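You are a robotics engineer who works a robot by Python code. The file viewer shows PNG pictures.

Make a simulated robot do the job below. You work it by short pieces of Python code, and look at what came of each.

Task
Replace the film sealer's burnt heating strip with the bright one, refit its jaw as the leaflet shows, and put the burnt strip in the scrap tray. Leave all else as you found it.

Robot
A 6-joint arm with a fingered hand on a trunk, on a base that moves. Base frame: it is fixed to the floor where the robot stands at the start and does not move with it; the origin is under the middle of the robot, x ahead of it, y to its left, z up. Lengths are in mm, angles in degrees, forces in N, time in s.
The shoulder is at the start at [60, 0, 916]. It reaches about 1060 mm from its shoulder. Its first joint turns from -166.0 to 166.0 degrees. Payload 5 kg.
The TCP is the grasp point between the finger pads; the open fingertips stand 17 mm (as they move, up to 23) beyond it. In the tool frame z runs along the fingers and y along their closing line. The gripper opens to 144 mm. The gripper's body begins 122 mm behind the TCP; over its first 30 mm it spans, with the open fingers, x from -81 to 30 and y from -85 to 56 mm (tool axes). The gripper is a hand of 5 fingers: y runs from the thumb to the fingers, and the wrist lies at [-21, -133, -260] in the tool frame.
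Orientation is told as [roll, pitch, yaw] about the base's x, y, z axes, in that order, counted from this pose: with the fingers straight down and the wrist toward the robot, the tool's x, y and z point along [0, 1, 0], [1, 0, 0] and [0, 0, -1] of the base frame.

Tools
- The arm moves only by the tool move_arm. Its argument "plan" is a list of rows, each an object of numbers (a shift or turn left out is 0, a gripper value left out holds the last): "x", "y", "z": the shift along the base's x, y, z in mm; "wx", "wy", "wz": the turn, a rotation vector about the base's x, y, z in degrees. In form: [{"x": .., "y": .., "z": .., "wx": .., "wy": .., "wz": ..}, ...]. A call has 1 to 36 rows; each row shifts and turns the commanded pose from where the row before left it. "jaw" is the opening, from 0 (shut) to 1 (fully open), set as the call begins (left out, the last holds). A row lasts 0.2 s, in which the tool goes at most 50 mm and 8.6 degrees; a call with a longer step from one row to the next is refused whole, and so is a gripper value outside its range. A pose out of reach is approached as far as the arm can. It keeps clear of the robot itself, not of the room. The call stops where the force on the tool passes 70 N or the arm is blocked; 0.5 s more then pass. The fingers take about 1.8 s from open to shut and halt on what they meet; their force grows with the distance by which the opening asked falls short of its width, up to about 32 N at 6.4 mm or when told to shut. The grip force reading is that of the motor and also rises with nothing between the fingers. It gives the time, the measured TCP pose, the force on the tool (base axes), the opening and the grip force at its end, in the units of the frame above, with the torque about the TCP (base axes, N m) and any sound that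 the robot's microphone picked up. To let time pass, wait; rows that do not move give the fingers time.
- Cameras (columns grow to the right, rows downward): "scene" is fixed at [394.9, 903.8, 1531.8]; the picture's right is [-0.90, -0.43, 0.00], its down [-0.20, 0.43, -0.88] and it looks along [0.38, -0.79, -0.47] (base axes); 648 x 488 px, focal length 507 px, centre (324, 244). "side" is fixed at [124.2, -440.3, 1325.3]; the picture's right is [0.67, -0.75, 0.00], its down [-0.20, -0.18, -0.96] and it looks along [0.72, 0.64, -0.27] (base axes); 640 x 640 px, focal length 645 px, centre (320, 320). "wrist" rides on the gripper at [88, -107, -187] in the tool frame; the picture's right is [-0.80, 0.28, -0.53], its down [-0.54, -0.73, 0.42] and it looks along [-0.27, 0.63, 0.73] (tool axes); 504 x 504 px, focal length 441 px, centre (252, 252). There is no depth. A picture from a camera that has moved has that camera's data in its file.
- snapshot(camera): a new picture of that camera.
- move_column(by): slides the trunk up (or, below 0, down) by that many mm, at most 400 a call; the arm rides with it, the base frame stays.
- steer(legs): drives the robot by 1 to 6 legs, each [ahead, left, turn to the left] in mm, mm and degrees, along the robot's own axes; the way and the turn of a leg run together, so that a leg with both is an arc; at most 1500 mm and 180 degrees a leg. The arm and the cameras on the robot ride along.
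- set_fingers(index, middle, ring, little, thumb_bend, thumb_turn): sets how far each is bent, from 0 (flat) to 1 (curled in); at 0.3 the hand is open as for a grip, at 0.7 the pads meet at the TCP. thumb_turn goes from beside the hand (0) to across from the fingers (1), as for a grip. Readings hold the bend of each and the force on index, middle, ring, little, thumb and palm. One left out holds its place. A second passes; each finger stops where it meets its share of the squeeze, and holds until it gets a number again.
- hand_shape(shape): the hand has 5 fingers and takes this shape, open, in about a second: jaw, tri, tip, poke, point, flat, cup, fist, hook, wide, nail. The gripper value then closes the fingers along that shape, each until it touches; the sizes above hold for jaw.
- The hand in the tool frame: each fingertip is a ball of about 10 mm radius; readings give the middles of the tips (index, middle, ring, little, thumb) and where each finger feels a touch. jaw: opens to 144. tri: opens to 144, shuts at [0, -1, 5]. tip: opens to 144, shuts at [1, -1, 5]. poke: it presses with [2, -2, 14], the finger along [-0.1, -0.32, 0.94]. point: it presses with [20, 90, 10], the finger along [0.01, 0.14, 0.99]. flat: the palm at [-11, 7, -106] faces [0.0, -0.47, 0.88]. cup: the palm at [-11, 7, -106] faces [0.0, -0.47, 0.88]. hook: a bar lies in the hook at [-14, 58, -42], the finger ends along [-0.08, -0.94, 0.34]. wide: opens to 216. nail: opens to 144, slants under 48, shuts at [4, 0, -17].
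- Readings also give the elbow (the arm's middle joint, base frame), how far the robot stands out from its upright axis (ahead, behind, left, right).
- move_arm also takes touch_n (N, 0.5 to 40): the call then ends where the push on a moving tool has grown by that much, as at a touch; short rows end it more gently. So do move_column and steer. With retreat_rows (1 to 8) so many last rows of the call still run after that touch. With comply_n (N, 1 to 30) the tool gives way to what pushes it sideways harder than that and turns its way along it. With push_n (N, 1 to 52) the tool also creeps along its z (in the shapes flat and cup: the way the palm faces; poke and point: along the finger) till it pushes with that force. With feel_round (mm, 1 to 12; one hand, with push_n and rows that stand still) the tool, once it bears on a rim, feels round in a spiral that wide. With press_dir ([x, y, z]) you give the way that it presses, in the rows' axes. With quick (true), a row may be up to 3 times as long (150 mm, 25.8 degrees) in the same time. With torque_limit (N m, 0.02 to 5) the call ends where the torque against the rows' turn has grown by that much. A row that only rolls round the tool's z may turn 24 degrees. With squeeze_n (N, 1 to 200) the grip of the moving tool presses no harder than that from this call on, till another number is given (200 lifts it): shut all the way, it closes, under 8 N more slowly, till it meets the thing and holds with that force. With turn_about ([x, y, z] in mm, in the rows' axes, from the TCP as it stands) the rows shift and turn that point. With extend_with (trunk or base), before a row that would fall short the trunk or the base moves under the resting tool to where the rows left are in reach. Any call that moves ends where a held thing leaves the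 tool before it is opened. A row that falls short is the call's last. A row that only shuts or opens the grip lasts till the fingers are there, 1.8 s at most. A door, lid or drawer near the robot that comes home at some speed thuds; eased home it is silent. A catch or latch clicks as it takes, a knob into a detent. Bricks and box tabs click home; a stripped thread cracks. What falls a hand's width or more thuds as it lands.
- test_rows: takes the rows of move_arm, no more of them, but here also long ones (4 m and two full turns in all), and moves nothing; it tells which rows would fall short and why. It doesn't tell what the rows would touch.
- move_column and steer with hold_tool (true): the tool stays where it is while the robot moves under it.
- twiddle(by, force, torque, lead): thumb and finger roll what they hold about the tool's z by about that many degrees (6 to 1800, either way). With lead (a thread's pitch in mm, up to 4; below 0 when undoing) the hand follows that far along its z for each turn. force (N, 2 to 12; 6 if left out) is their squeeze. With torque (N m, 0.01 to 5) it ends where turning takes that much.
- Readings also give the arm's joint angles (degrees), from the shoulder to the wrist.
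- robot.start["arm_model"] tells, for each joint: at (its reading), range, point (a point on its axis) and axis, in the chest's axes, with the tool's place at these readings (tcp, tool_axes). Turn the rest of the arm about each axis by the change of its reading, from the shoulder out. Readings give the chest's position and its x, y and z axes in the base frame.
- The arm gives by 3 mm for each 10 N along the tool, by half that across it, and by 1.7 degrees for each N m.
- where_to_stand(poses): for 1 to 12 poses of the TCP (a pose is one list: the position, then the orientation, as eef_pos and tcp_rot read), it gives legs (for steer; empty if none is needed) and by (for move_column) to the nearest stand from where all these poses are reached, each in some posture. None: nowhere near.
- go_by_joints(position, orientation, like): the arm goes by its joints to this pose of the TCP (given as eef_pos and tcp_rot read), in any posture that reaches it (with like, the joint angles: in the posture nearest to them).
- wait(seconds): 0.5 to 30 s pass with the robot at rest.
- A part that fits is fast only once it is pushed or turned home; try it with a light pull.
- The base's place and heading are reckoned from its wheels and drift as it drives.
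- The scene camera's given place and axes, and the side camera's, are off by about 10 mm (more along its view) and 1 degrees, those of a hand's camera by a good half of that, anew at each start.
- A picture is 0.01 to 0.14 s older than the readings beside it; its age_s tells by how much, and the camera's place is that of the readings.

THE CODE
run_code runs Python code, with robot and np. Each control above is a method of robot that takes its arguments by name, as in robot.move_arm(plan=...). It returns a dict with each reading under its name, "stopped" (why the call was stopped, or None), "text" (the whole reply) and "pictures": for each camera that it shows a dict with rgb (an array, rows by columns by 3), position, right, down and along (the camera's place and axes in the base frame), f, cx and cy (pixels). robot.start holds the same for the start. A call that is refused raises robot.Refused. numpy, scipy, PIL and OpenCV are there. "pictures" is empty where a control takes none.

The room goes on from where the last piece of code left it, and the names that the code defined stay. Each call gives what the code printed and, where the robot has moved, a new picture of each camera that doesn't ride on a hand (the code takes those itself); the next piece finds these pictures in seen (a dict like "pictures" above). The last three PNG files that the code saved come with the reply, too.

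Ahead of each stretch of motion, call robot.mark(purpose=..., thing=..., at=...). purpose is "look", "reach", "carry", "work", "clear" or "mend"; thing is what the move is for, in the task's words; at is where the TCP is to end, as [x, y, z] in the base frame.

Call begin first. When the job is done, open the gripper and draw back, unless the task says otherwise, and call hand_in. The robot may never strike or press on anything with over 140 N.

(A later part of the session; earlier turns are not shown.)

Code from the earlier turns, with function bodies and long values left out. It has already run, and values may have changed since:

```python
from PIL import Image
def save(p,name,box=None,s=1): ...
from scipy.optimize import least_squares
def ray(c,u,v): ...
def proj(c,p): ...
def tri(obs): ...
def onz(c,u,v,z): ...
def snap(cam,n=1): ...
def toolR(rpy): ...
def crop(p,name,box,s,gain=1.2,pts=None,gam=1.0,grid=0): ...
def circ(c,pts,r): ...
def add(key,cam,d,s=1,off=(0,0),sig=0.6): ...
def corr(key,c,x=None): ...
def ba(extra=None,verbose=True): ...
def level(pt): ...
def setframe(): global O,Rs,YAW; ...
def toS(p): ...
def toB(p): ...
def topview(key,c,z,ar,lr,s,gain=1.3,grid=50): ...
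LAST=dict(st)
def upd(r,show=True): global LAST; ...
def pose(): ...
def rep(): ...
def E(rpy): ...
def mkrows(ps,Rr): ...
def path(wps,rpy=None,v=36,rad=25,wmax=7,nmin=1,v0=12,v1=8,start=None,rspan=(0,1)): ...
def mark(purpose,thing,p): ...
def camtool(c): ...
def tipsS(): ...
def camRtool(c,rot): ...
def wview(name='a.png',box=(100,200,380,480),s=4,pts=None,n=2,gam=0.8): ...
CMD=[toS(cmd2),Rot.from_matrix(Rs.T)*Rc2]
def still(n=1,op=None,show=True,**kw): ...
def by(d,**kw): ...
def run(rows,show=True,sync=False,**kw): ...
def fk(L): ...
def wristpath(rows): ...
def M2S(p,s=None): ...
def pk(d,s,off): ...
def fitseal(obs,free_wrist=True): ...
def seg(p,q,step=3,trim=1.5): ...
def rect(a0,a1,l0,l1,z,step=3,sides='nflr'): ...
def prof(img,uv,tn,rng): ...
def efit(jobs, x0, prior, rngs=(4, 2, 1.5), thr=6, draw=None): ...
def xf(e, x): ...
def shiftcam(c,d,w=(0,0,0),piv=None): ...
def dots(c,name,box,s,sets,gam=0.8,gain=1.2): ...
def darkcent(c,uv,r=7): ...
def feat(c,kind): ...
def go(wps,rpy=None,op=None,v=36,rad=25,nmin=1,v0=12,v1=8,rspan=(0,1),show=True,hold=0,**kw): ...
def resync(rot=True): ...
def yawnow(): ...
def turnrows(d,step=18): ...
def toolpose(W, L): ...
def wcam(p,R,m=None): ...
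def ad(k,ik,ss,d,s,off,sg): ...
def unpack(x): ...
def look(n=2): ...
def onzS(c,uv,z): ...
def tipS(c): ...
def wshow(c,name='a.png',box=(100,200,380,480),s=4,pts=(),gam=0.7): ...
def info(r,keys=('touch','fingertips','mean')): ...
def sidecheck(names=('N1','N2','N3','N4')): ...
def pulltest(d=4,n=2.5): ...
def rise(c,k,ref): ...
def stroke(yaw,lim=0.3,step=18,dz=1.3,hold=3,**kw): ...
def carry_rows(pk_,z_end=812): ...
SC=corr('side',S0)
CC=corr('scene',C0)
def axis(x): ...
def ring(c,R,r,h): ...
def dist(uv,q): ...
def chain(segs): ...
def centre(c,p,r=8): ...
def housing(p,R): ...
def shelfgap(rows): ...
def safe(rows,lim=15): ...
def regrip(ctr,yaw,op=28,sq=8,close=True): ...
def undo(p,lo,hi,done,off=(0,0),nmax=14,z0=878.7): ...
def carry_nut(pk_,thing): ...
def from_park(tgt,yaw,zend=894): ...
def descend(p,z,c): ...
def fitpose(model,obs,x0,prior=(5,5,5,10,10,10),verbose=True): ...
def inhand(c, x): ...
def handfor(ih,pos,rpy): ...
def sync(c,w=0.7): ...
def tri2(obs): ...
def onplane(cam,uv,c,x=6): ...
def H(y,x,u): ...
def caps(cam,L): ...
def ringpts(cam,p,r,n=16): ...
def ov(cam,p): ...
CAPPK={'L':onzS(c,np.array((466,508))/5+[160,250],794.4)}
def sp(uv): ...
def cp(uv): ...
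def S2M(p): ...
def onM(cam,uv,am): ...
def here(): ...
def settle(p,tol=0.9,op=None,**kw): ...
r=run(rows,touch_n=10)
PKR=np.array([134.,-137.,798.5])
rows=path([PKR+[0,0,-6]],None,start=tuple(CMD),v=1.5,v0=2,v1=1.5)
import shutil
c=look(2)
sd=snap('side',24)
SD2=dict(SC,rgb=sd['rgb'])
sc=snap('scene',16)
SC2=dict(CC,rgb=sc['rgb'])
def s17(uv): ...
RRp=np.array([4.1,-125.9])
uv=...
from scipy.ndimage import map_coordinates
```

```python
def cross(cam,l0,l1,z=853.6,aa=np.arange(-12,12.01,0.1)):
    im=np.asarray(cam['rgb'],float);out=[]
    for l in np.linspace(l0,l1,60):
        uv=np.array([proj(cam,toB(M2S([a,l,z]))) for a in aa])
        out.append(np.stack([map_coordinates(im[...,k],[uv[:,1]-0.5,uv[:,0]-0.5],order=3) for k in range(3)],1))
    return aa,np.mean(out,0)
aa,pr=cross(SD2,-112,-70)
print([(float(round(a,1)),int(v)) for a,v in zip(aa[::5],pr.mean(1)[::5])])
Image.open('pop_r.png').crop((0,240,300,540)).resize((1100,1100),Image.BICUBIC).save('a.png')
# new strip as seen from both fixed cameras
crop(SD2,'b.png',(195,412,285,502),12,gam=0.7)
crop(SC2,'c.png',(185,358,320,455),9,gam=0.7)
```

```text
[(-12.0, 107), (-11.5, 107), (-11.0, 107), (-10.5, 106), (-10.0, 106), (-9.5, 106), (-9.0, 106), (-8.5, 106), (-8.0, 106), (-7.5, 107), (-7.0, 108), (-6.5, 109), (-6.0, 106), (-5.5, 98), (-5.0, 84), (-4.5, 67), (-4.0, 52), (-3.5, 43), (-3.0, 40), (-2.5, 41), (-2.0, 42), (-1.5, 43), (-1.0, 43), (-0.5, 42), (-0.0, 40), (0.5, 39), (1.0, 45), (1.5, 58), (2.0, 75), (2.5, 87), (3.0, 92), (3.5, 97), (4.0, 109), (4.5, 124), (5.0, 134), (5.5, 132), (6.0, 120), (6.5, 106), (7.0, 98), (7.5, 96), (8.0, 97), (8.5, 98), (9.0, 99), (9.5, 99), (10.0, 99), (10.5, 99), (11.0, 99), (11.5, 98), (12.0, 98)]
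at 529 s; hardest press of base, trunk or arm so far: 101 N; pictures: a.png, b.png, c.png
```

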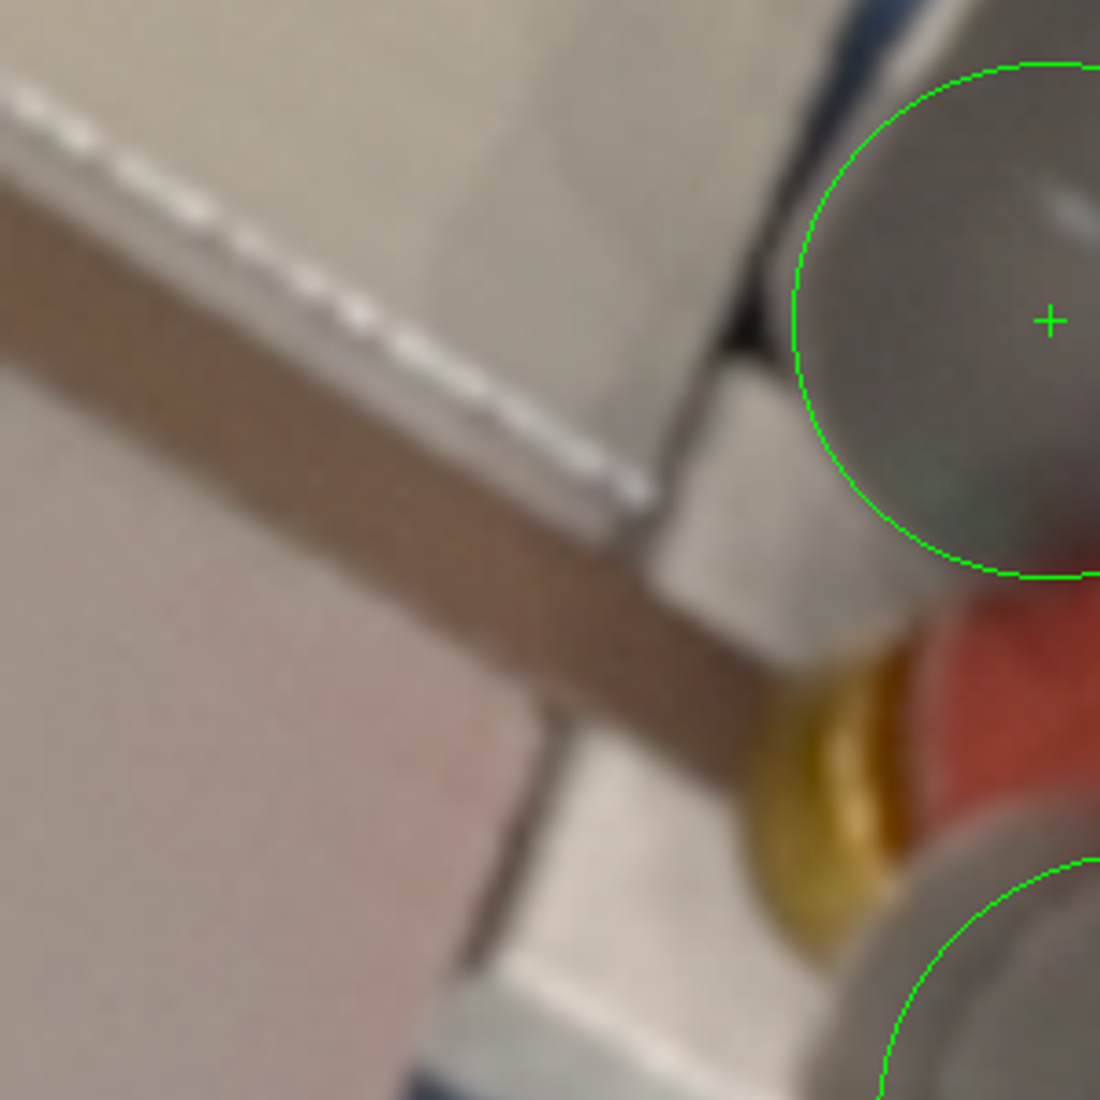

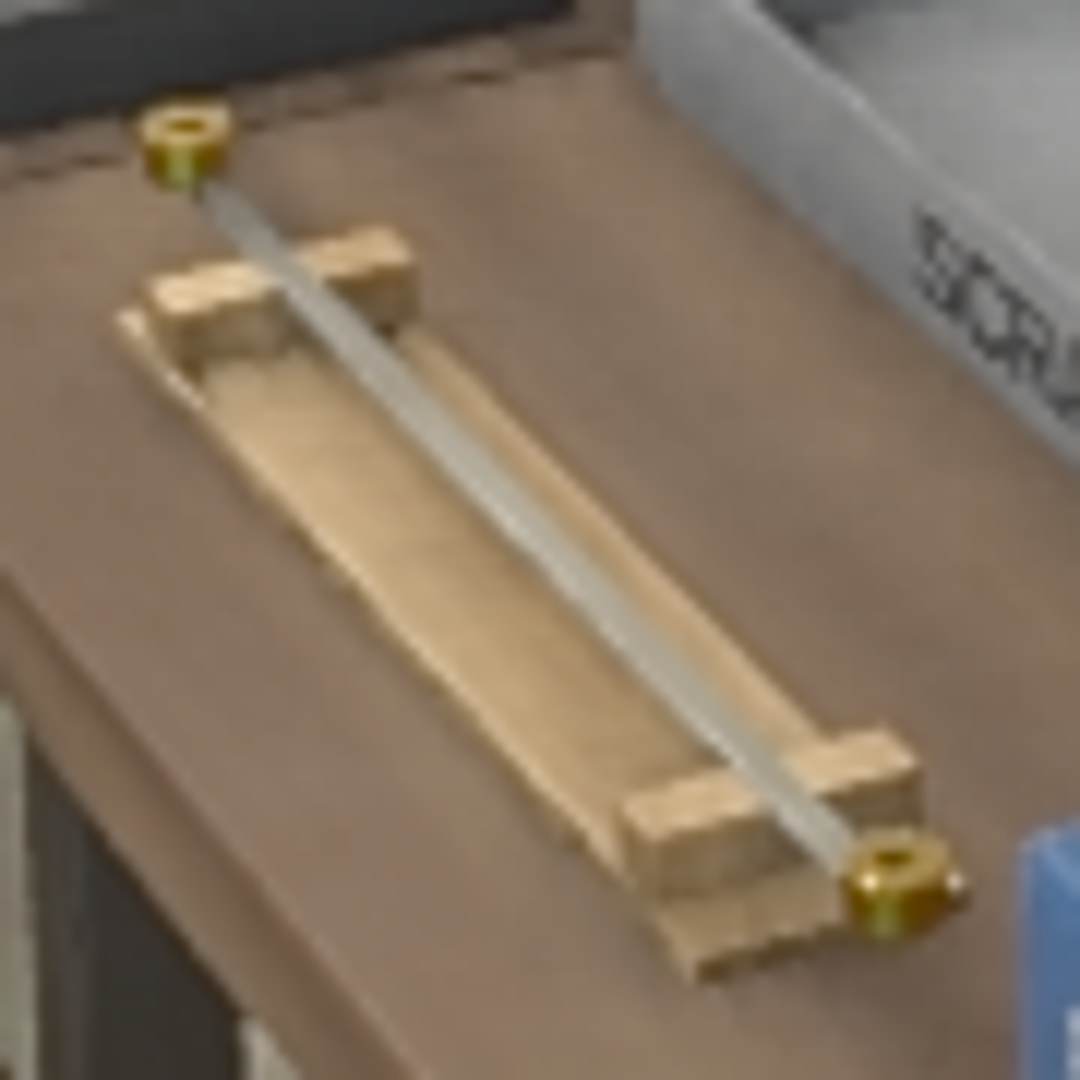

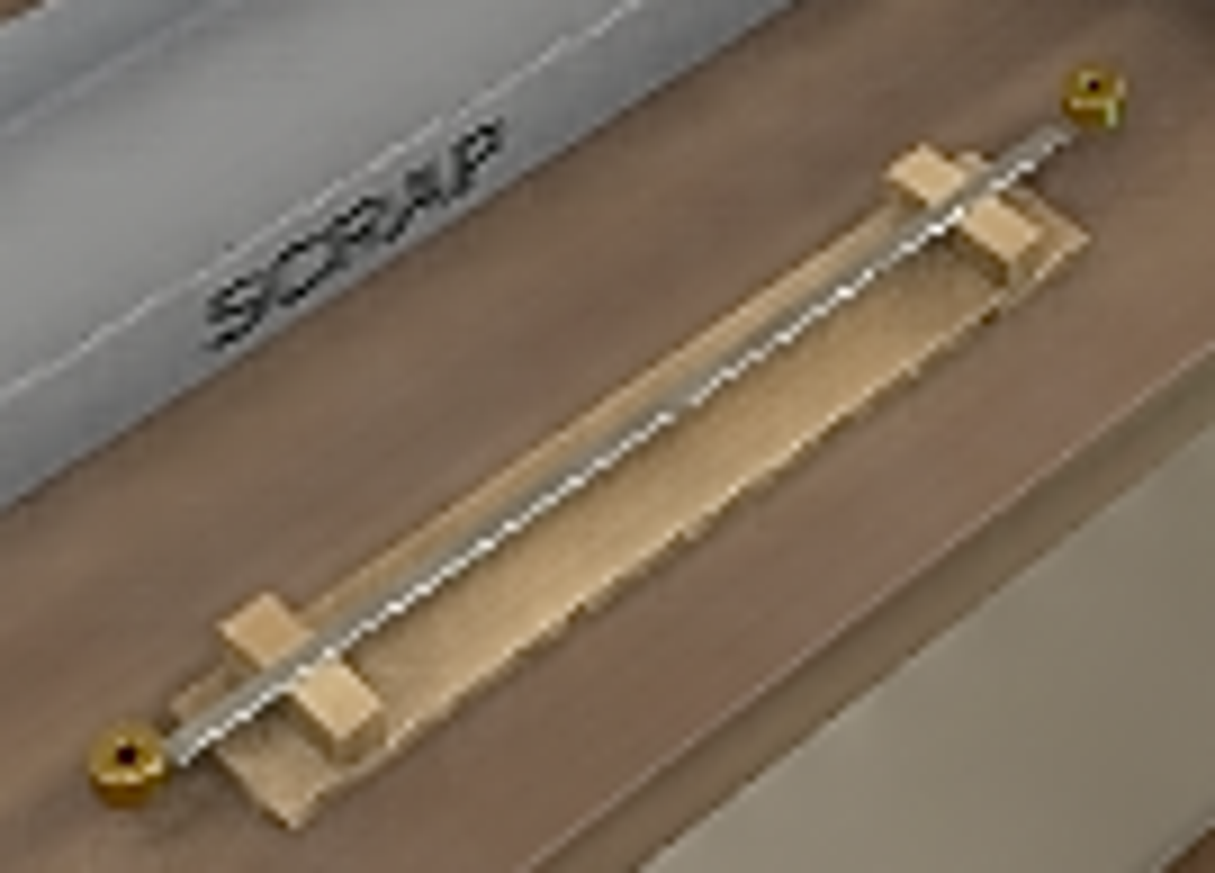

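```python
views=[((38.94,3.25,867.27),(-0.1,-0.2,-6.96),dict(pip=np.array((762,805))/6+[290,350],dip=np.array((630,742))/6+[290,350])),
((134.0,16.5,789.9),(3.3,1.7,-3.86),dict(pip=np.array((882,462))/8+[360,460],dip=np.array((737,385))/8+[360,460])),
((134.1,17.4,799.5),(2.3,1.9,-4.46),dict(pip=np.array((887,393))/8+[360,460],dip=np.array((732,315))/8+[360,460])),
((133.2,162.1,798.7),(0.1,0.2,-2.76),dict(pip=np.array((792,255))/12+[335,440],dip=np.array((587,158))/12+[335,440])),
((5.5,-125.6,874.8),(-5,0.1,-2.96),dict(pip=np.array((672,425))/5+[340,450],dip=np.array((533,390))/5+[340,450]))]
for k in('pip','dip'):
    f=lambda q:np.concatenate([proj(SC,toB(np.array(p)+E(r).apply(q)))-d[k] for p,r,d in views])
    s=least_squares(f,[10,-69,60]);print(k,s.x,s.fun.round(1))
    f2=lambda q:f([q[0],-69,q[1]]);s=least_squares(f2,[10,60]);print(k,'x=-69',s.x,s.fun.round(1))
print('posts')
for uv in [(148,872),(175,855),(222,935),(243,925),(283,820)]:
    print(uv,[np.round(onM(SC,sp(uv),am),1) for am in (-18,-12,12)])
```

```text
pip [ 10.86 -69.66  64.54] [ 0.2  0.1  1.2 -0.1 -0.1  0.6  0.8 -0.6 -1.6  0.1]
pip x=-69 [11.39 64.05] [ 0.3  0.1  1.1 -0.1 -0.1  0.6  0.8 -0.6 -1.6  0.1]
dip [-10.32 -54.58  73.78] [ 0.3  1.1 -0.2  0.6 -0.3  1.3  0.5  0.6 -0.5 -2.7]
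dip x=-69 [-20.96  83.97] [-1.3  0.8  0.9  1.7  0.6  1.9 -0.1 -0.1 -0.  -3. ]
posts
(148, 872) [array([ -16.1, -167.8,  896.8]), array([  -9.7, -160.6,  889.7]), array([  15.8, -131.9,  861.2])]
(175, 855) [array([ -16.6, -176.9,  907.4]), array([ -10.2, -169.8,  900.5]), array([  15.3, -141.7,  872.7])]
(222, 935) [array([ -17.4, -194.3,  898.8]), array([ -11.1, -187.6,  891.7]), array([  14.3, -160.6,  863.3])]
(243, 925) [array([ -17.8, -200.9,  905.9]), array([ -11.4, -194.3,  899. ]), array([  14. , -167.8,  871.1])]
(283, 820) [array([ -18.3, -211.1,  938.9]), array([ -12. , -204.6,  932.4]), array([  13.4, -178.8,  906.8])]
at 529 s; hardest press of base, trunk or arm so far: 101 N; pictures: none, as the robot has not moved
```

```python
sync(c)
EYR=np.array([4.1,-125.9,859.4])
tg=np.array([EYR[0]+1.0,EYR[1]-6.3,849.5])
mark('reach','burnt strip',tg)
rows=chain([([CMD[0]+[0,0,42],[118,-132,888],[50,-130,905]],[-12,0,-7],dict(v=32,v0=4,v1=14,rad=20,rspan=(0.25,1)))])
print(len(rows),shelfgap(rows).min())
run(safe(rows),jaw=26/144)
upd(robot.hand_shape(shape='nail'))
rows=chain([([[tg[0],tg[1],900],[tg[0],tg[1],884]],[-14,0,-8],dict(v=9,v0=6,v1=4,rad=12))])+[dict(x=0)]*2
print(len(rows))
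run(safe(rows),jaw=16/144)
c=look(3);print(c['tcp'],LAST['fingertips'],tipS(c)[[0,4]])
def ove(cam,p): return ringpts(cam,[p[0],p[1],859.4],6.5)+ringpts(cam,[p[0],p[1],851.7],6.5)+[proj(cam,toB([p[0],p[1],869]))]
crop(c,'a.png',(130,270,310,450),6,pts=ove(c,EYR),gam=0.7)
sd=snap('side',6);crop(sd,'b.png',(340,450,560,630),5,gam=0.7)
```

```text
10 37.54538319082907
t 531.2 S [  48.6  -129.92  903.8 ] rpy [-12.2   -0.3   -6.96] F [-0.32 -0.    0.  ] M [ 0.    0.   -0.01] open 28.3 grip 0.0 ff [0.0, 0.1, 0.1, 0.0, 0.1, 0.0] STOP: None
   cmd [  50. -130.  905.] [-12.  -0.  -7.]
t 532.1 S [  48.79 -129.85  903.6 ] rpy [-12.1    0.    -7.06] F [ 0.85 -0.03  0.3 ] M [ 0.01  0.   -0.03] open 135.7 grip 0.1 ff [0.1, 0.0, 0.0, 0.1, 0.0, 0.0] STOP: None
10
t 534.7 S [   3.62 -132.47  883.6 ] rpy [-13.8    0.    -8.06] F [ 0.98 -0.4   0.4 ] M [ 0.04 -0.03  0.01] open 19.1 grip 6.4 ff [0.0, 0.1, 0.0, 0.1, 0.0, 0.0] STOP: None
   cmd [   5.1 -132.2  884. ] [-14.   0.  -8.]
[   3.52 -131.69  883.99] [[3.7, 19.0, -16.3], [-12.5, -4.1, -66.7], [-34.8, -10.2, -78.8], [-52.1, -11.4, -87.2], [3.5, -22.2, -18.6]] [[  23.36 -126.93  898.95]
 [ -17.39 -120.84  901.2 ]]
at 535 s; hardest press of base, trunk or arm so far: 101 N; pictures: scene, side, a.png, b.png
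```

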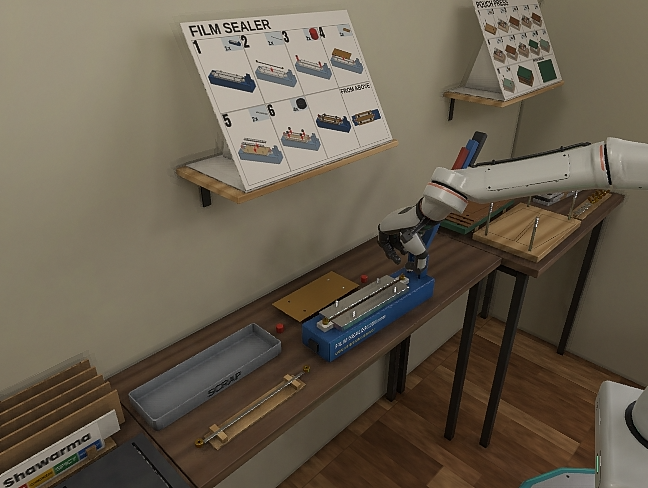

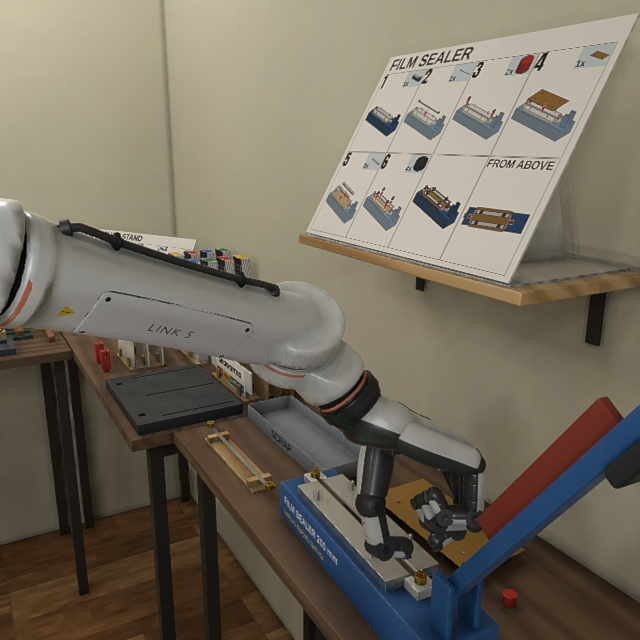

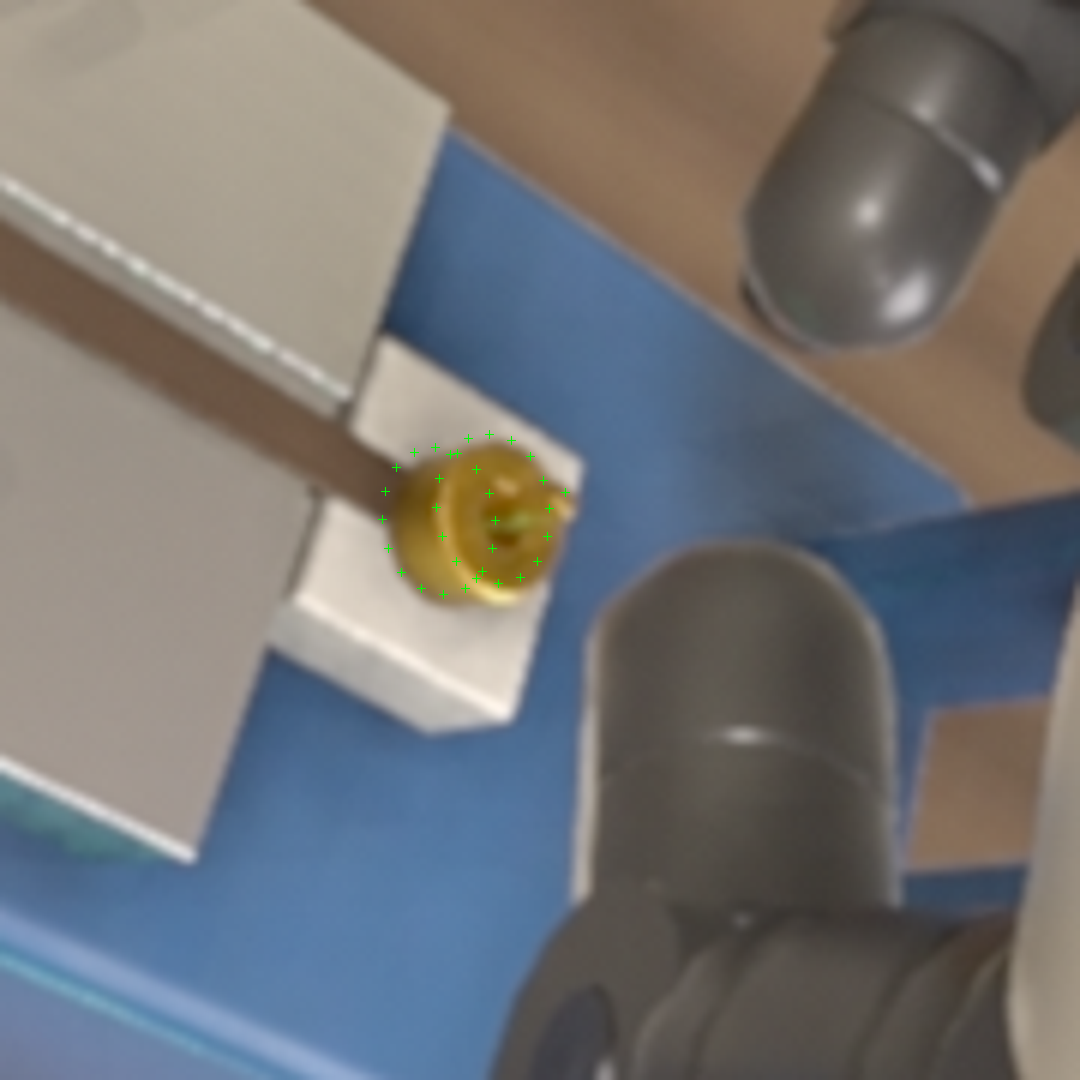

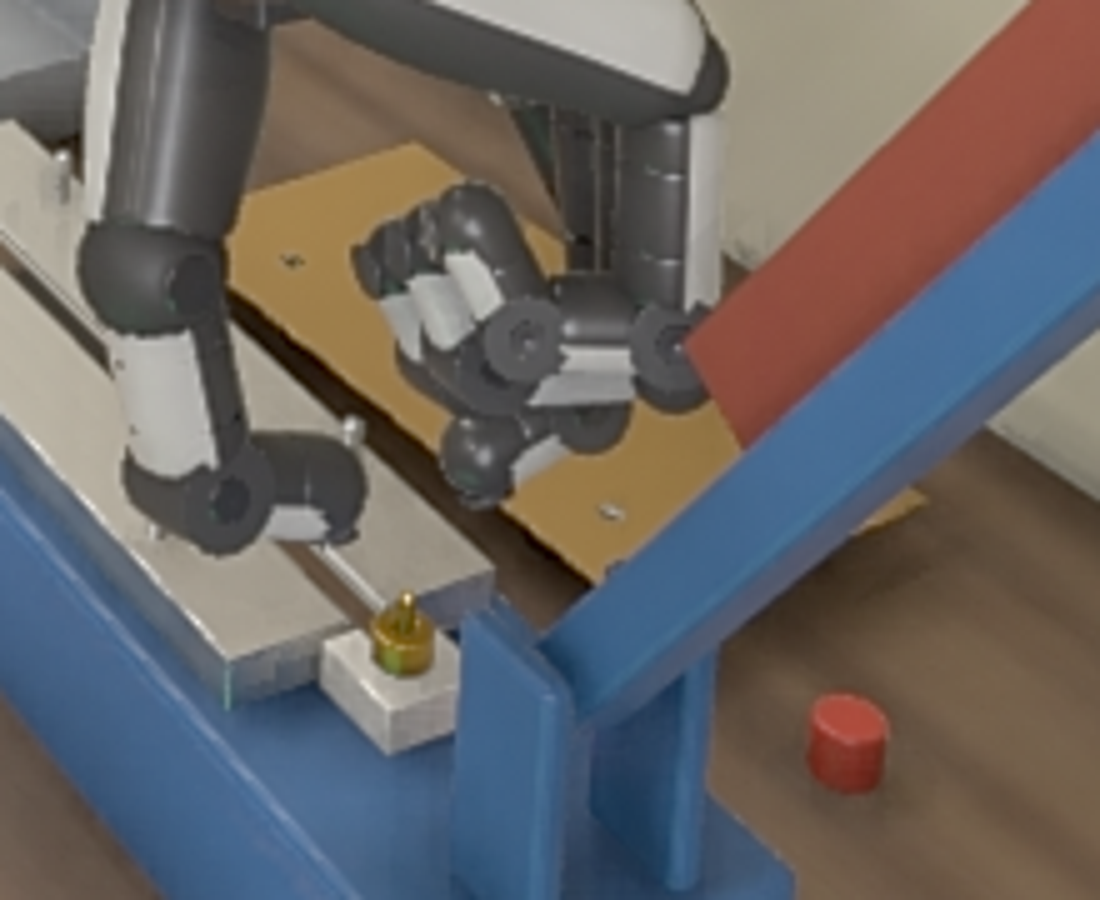

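```python
print(onzS(c,np.array((504,520))/6+[130,270],859.4),onzS(c,np.array((571,505))/6+[130,270],869))
sync(c,0.6)
tg=np.array([4.3,-133.4,849.5])
rows=path([tg+[0,0,7]],[-14,0,-7],start=tuple(CMD),v=7,v0=6,v1=3)
rows+=path([tg+[0,0,-4]],None,start=(tg+[0,0,7],E([-14,0,-7])),v=1.2,v0=1.6,v1=1.2)
run(safe(rows),touch_n=2.0,jaw=14/144)
c=look(3);print(c['tcp'],LAST['fingertips'],tipS(c)[[0,4]],LAST['touch'])
crop(c,'a.png',(160,240,340,420),6,pts=ove(c,EYR)+circ(c,toB(tipS(c)[[0,4]]),10),gam=0.7)
sd=snap('side',6);crop(sd,'b.png',(360,500,500,620),8,gam=0.7)
```

```text
[   3.55 -127.24  859.4 ] [   3.31 -126.77  869.  ]
t 538.3 S [   4.83 -134.49  847.4 ] rpy [-14.1    0.1   -7.06] F [-0.58  1.39  1.3 ] M [-0.06 -0.    0.04] open 13.4 grip 0.1 ff [0.0, 0.1, 1.1, 0.0, 0.0, 0.0] STOP: stopped in row 15: the force on the tool changed by as much as was asked; the commanded pose now lies on the row's line, as far along as the tool got
   cmd [   4.3 -133.4  847.4] [-14.   0.  -7.]
[   4.74 -133.47  847.95] [[4.3, 16.8, -16.2], [-12.5, -4.1, -66.7], [-34.7, -10.0, -79.1], [-50.9, -11.9, -88.5], [3.3, -18.1, -18.9]] [[  22.44 -127.48  862.58]
 [ -12.24 -123.53  865.51]] [None, None, [-49.8, 22.5, -44.3], None, None]
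at 538 s; hardest press of base, trunk or arm so far: 101 N; pictures: scene, side, a.png, b.png
```

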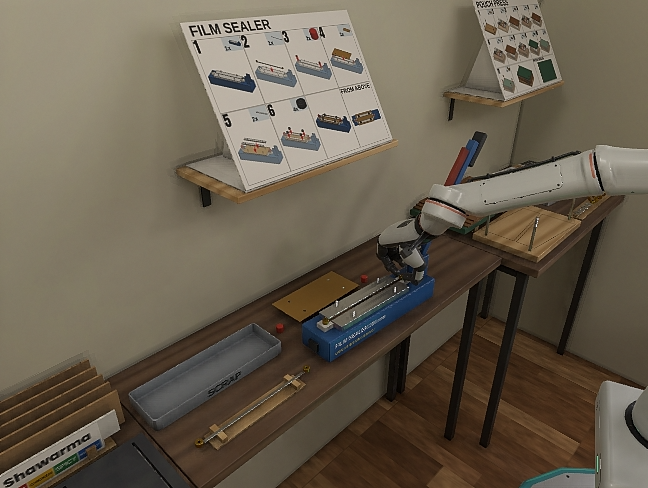

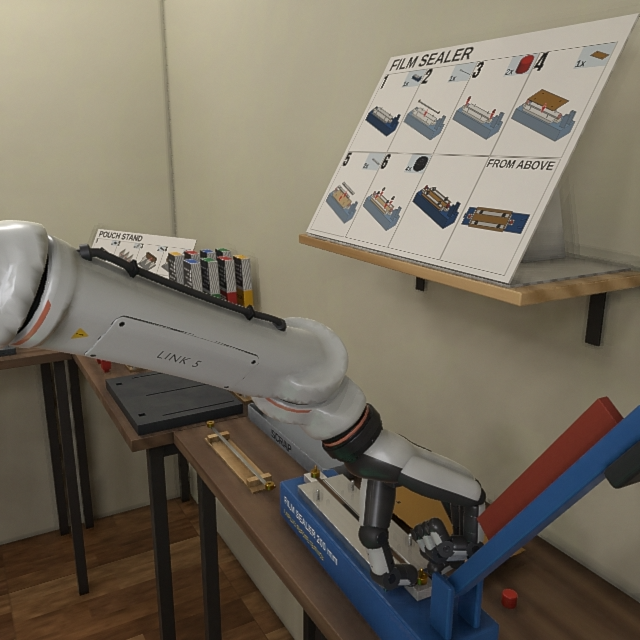

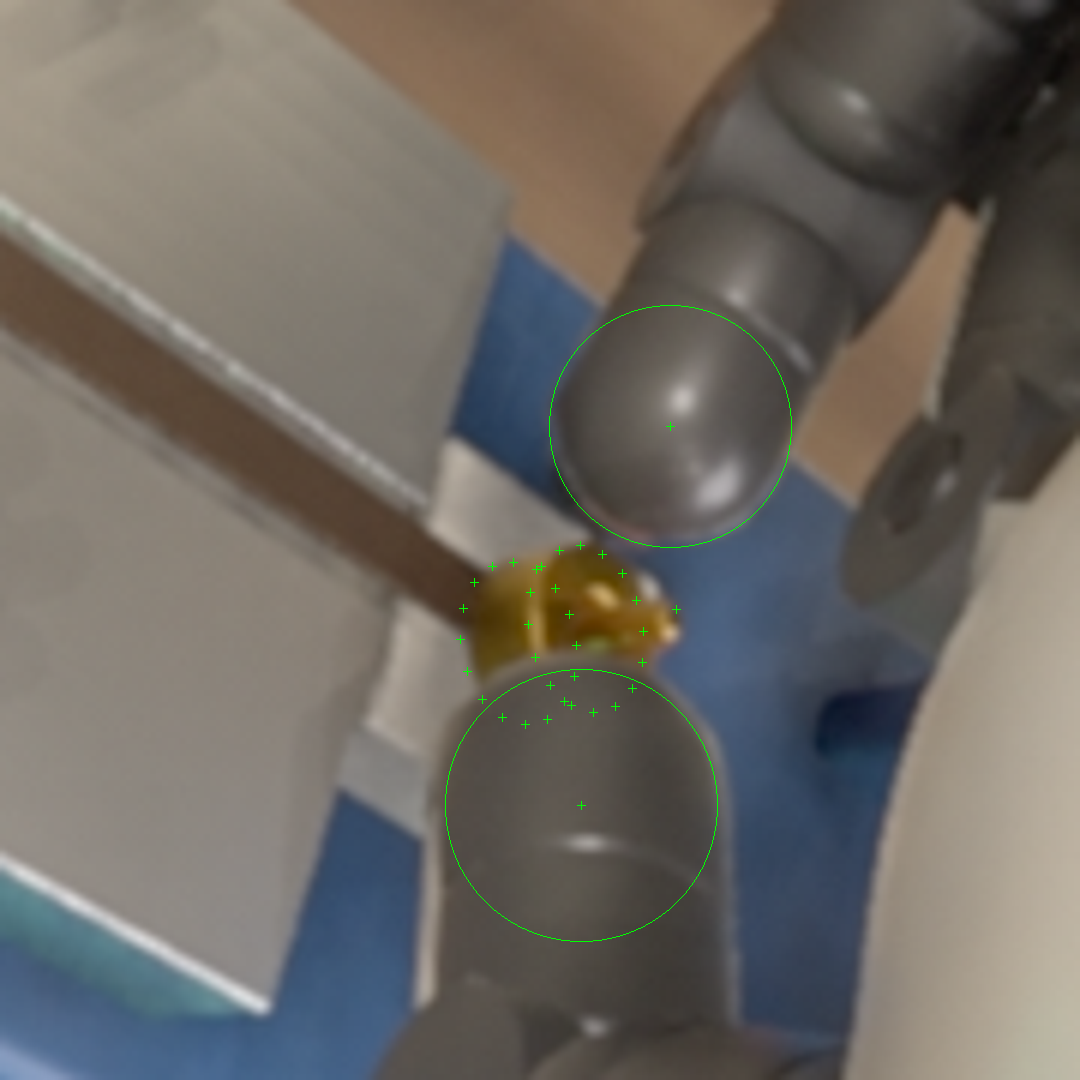

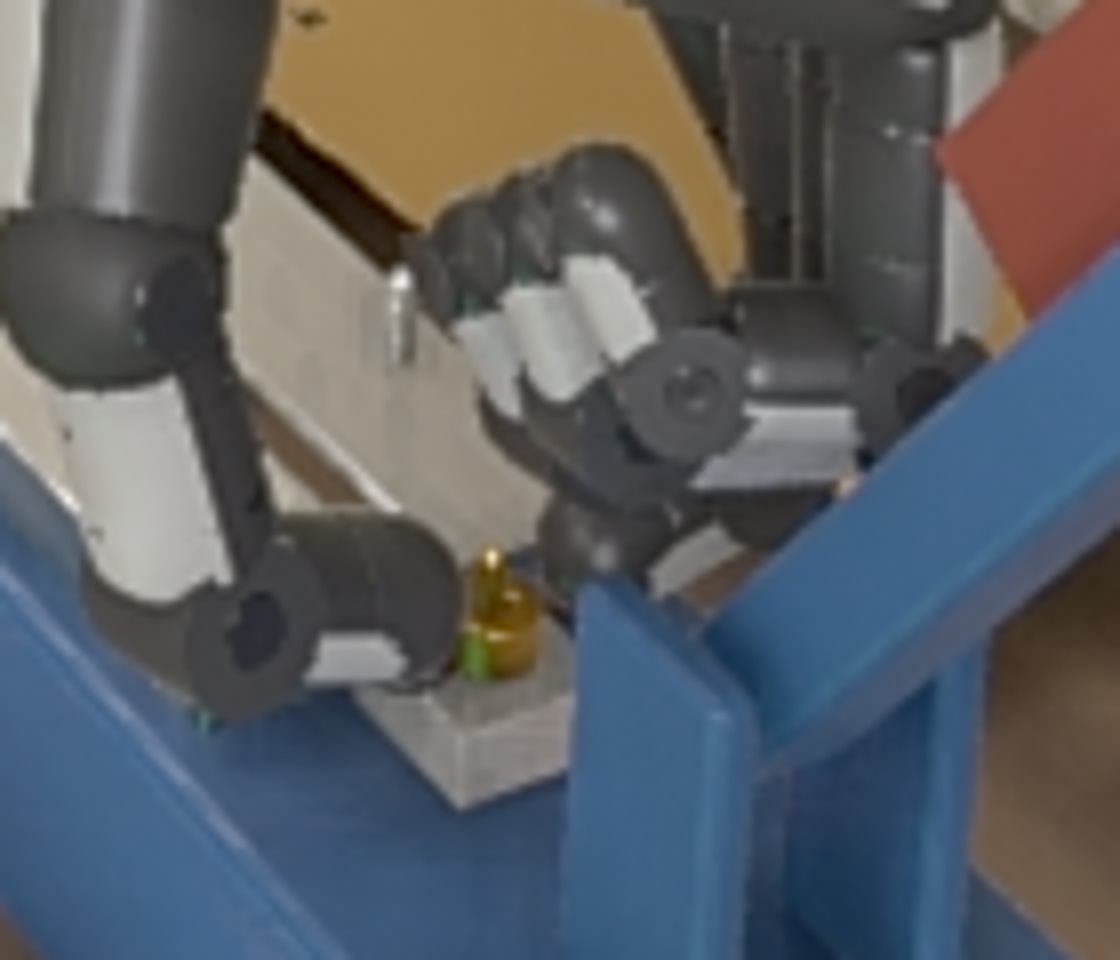

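```python
rows=path([CMD[0]+[0,0,0.5]],[-14,-4,-7],start=tuple(CMD),nmin=2)
run(rows,touch_n=6)
print(LAST['touch'])
still(2,op=0,squeeze_n=18)
c=look(3);print(c['tcp'],LAST['fingertips'],tipS(c)[[0,4]],LAST['touch'])
crop(c,'a.png',(160,240,340,420),6,pts=ove(c,EYR)+circ(c,toB(tipS(c)[[0,4]]),10),gam=0.7)
sd=snap('side',6);crop(sd,'b.png',(360,500,500,620),8,gam=0.7)
```

```text
t 539.1 S [   4.23 -134.59  848.6 ] rpy [-14.    -4.1   -6.86] F [-0.41 -0.03 -0.3 ] M [-0.01 -0.01 -0.02] open 13.4 grip 0.0 ff [0.0, 0.1, 0.0, 0.0, 0.1, 0.1] STOP: None
   cmd [   4.3 -133.4  847.9] [-14.  -4.  -7.]
[None, None, [-49.8, 22.5, -44.3], None, None]
t 540.3 S [   4.26 -134.37  848.7 ] rpy [-14.    -4.    -6.86] F [0.4 1.3 2.3] M [ 0.03  0.   -0.02] open 9.3 grip 4.7 ff [3.1, 0.0, 0.0, 0.0, 3.5, 0.1] STOP: None
   cmd [   4.3 -133.4  847.9] [-14.  -4.  -7.]
[   4.05 -133.49  849.18] [[4.3, 14.4, -16.0], [-12.4, -4.6, -73.1], [-34.7, -8.5, -83.4], [-52.1, -10.8, -92.2], [3.5, -14.6, -19.0]] [[  18.27 -127.1   864.63]
 [ -10.67 -123.64  865.7 ]] [[3.8, 6.8, -11.8], None, None, None, [2.6, -6.9, -12.0]]
at 540 s; hardest press of base, trunk or arm so far: 101 N; pictures: scene, side, a.png, b.png
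```

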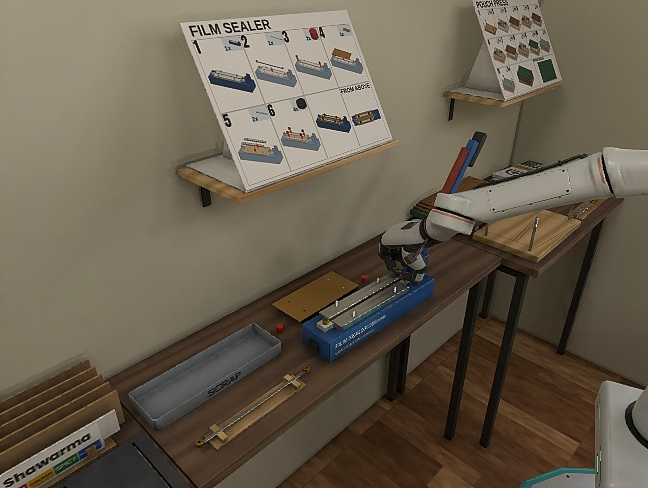

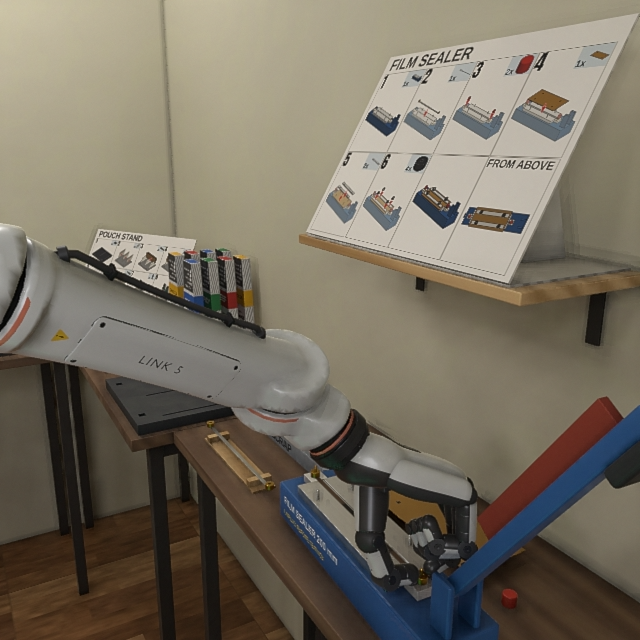

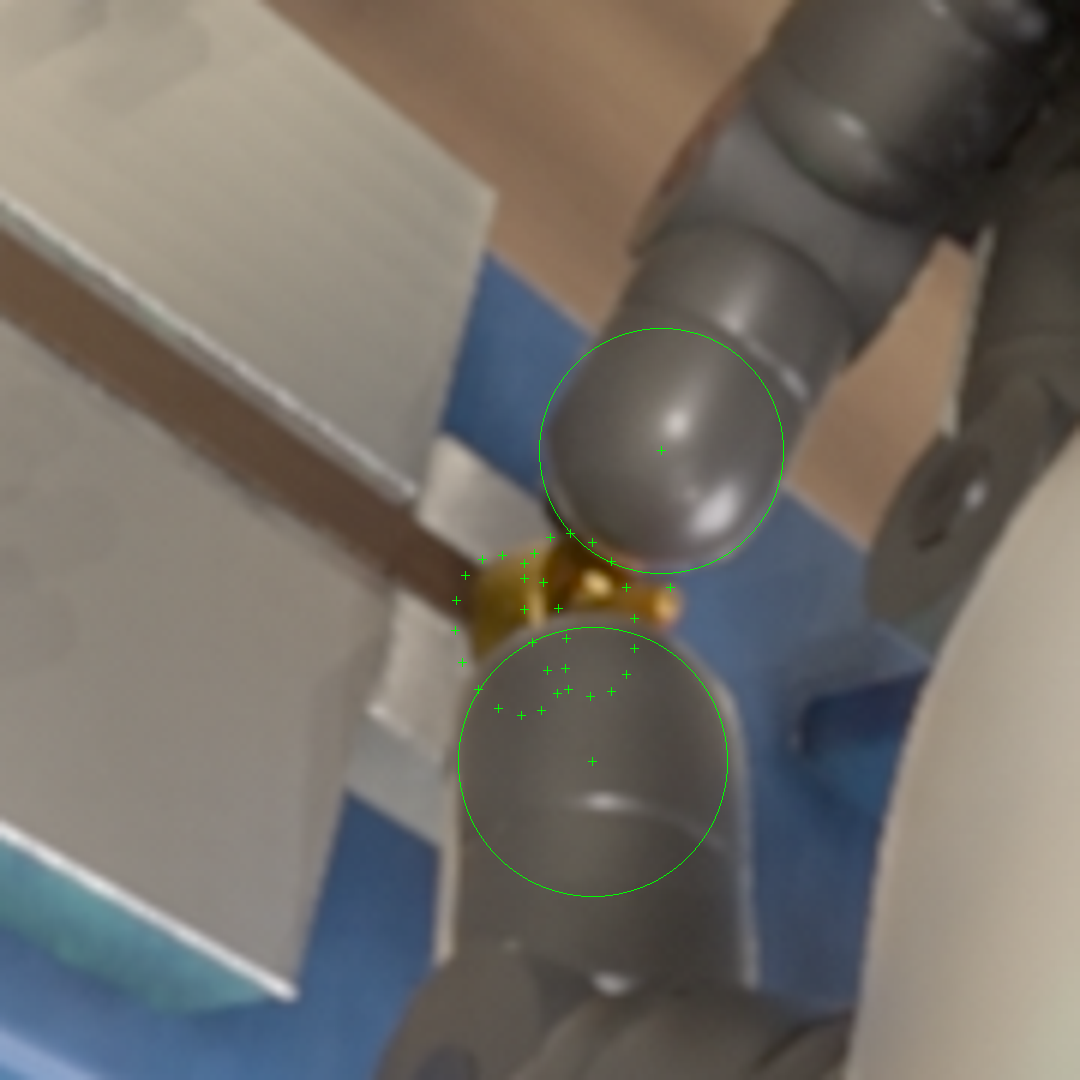

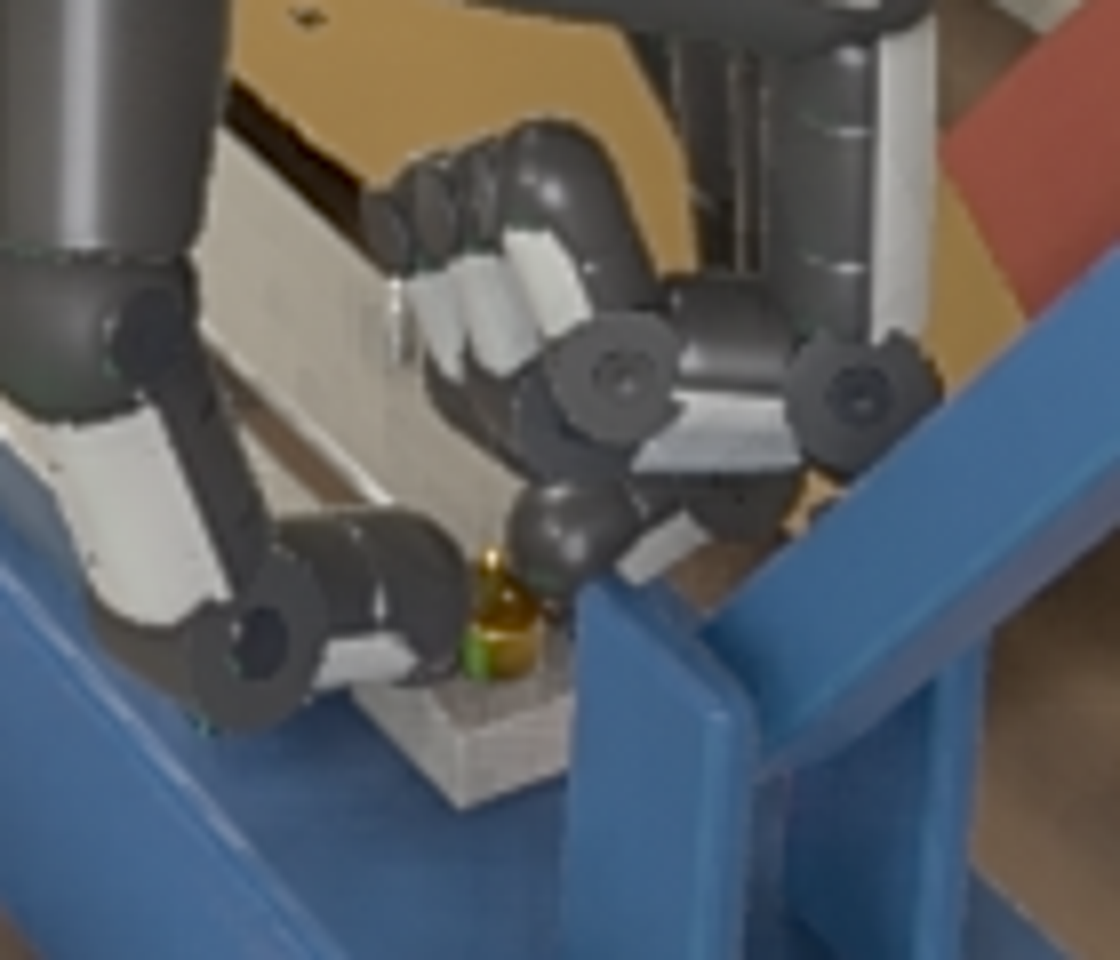

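```python
mark('work','burnt strip',[4.3,-133.4,872])
sync(c,0.5)
rows=[dict(x=0)]*3+path([CMD[0]+[0,0,8]],None,start=tuple(CMD),v=1.8,v0=1,v1=1.8)+[dict(x=0)]
run(rows,squeeze_n=18)
c=look(3);print(c['tcp'],LAST['fingertips'],tipS(c)[[0,4]],LAST['touch'])
crop(c,'a.png',(0,150,340,420),3.4,pts=ove(c,EYR),gam=0.7)
sd=snap('side',6);crop(sd,'b.png',(290,450,480,620),6,gam=0.7)
sc=snap('scene',8);crop(sc,'c.png',(305,255,435,345),9,gam=0.7)
```

```text
t 542.6 S [   4.87 -134.58  856.9 ] rpy [-14.1   -4.1   -6.86] F [-3.76 -1.07 -0.5 ] M [ 0.   -0.01 -0.03] open 5.2 grip 12.5 ff [6.9, 0.0, 0.0, 0.1, 9.6, 0.0] STOP: None
   cmd [   4.17 -133.44  856.54] [-14.02  -4.    -6.96]
[   4.3  -133.6   856.67] [[4.8, 12.8, -16.0], [-11.6, -4.2, -78.2], [-34.6, -8.2, -88.8], [-52.4, -9.2, -97.0], [2.8, -15.4, -17.8]] [[  17.   -126.53  871.89]
 [ -11.26 -124.62  872.13]] [[5.9, 5.9, -6.8], None, None, None, [5.1, -7.4, -7.8]]
at 543 s; hardest press of base, trunk or arm so far: 101 N; pictures: scene, side, a.png, b.png, c.png
```

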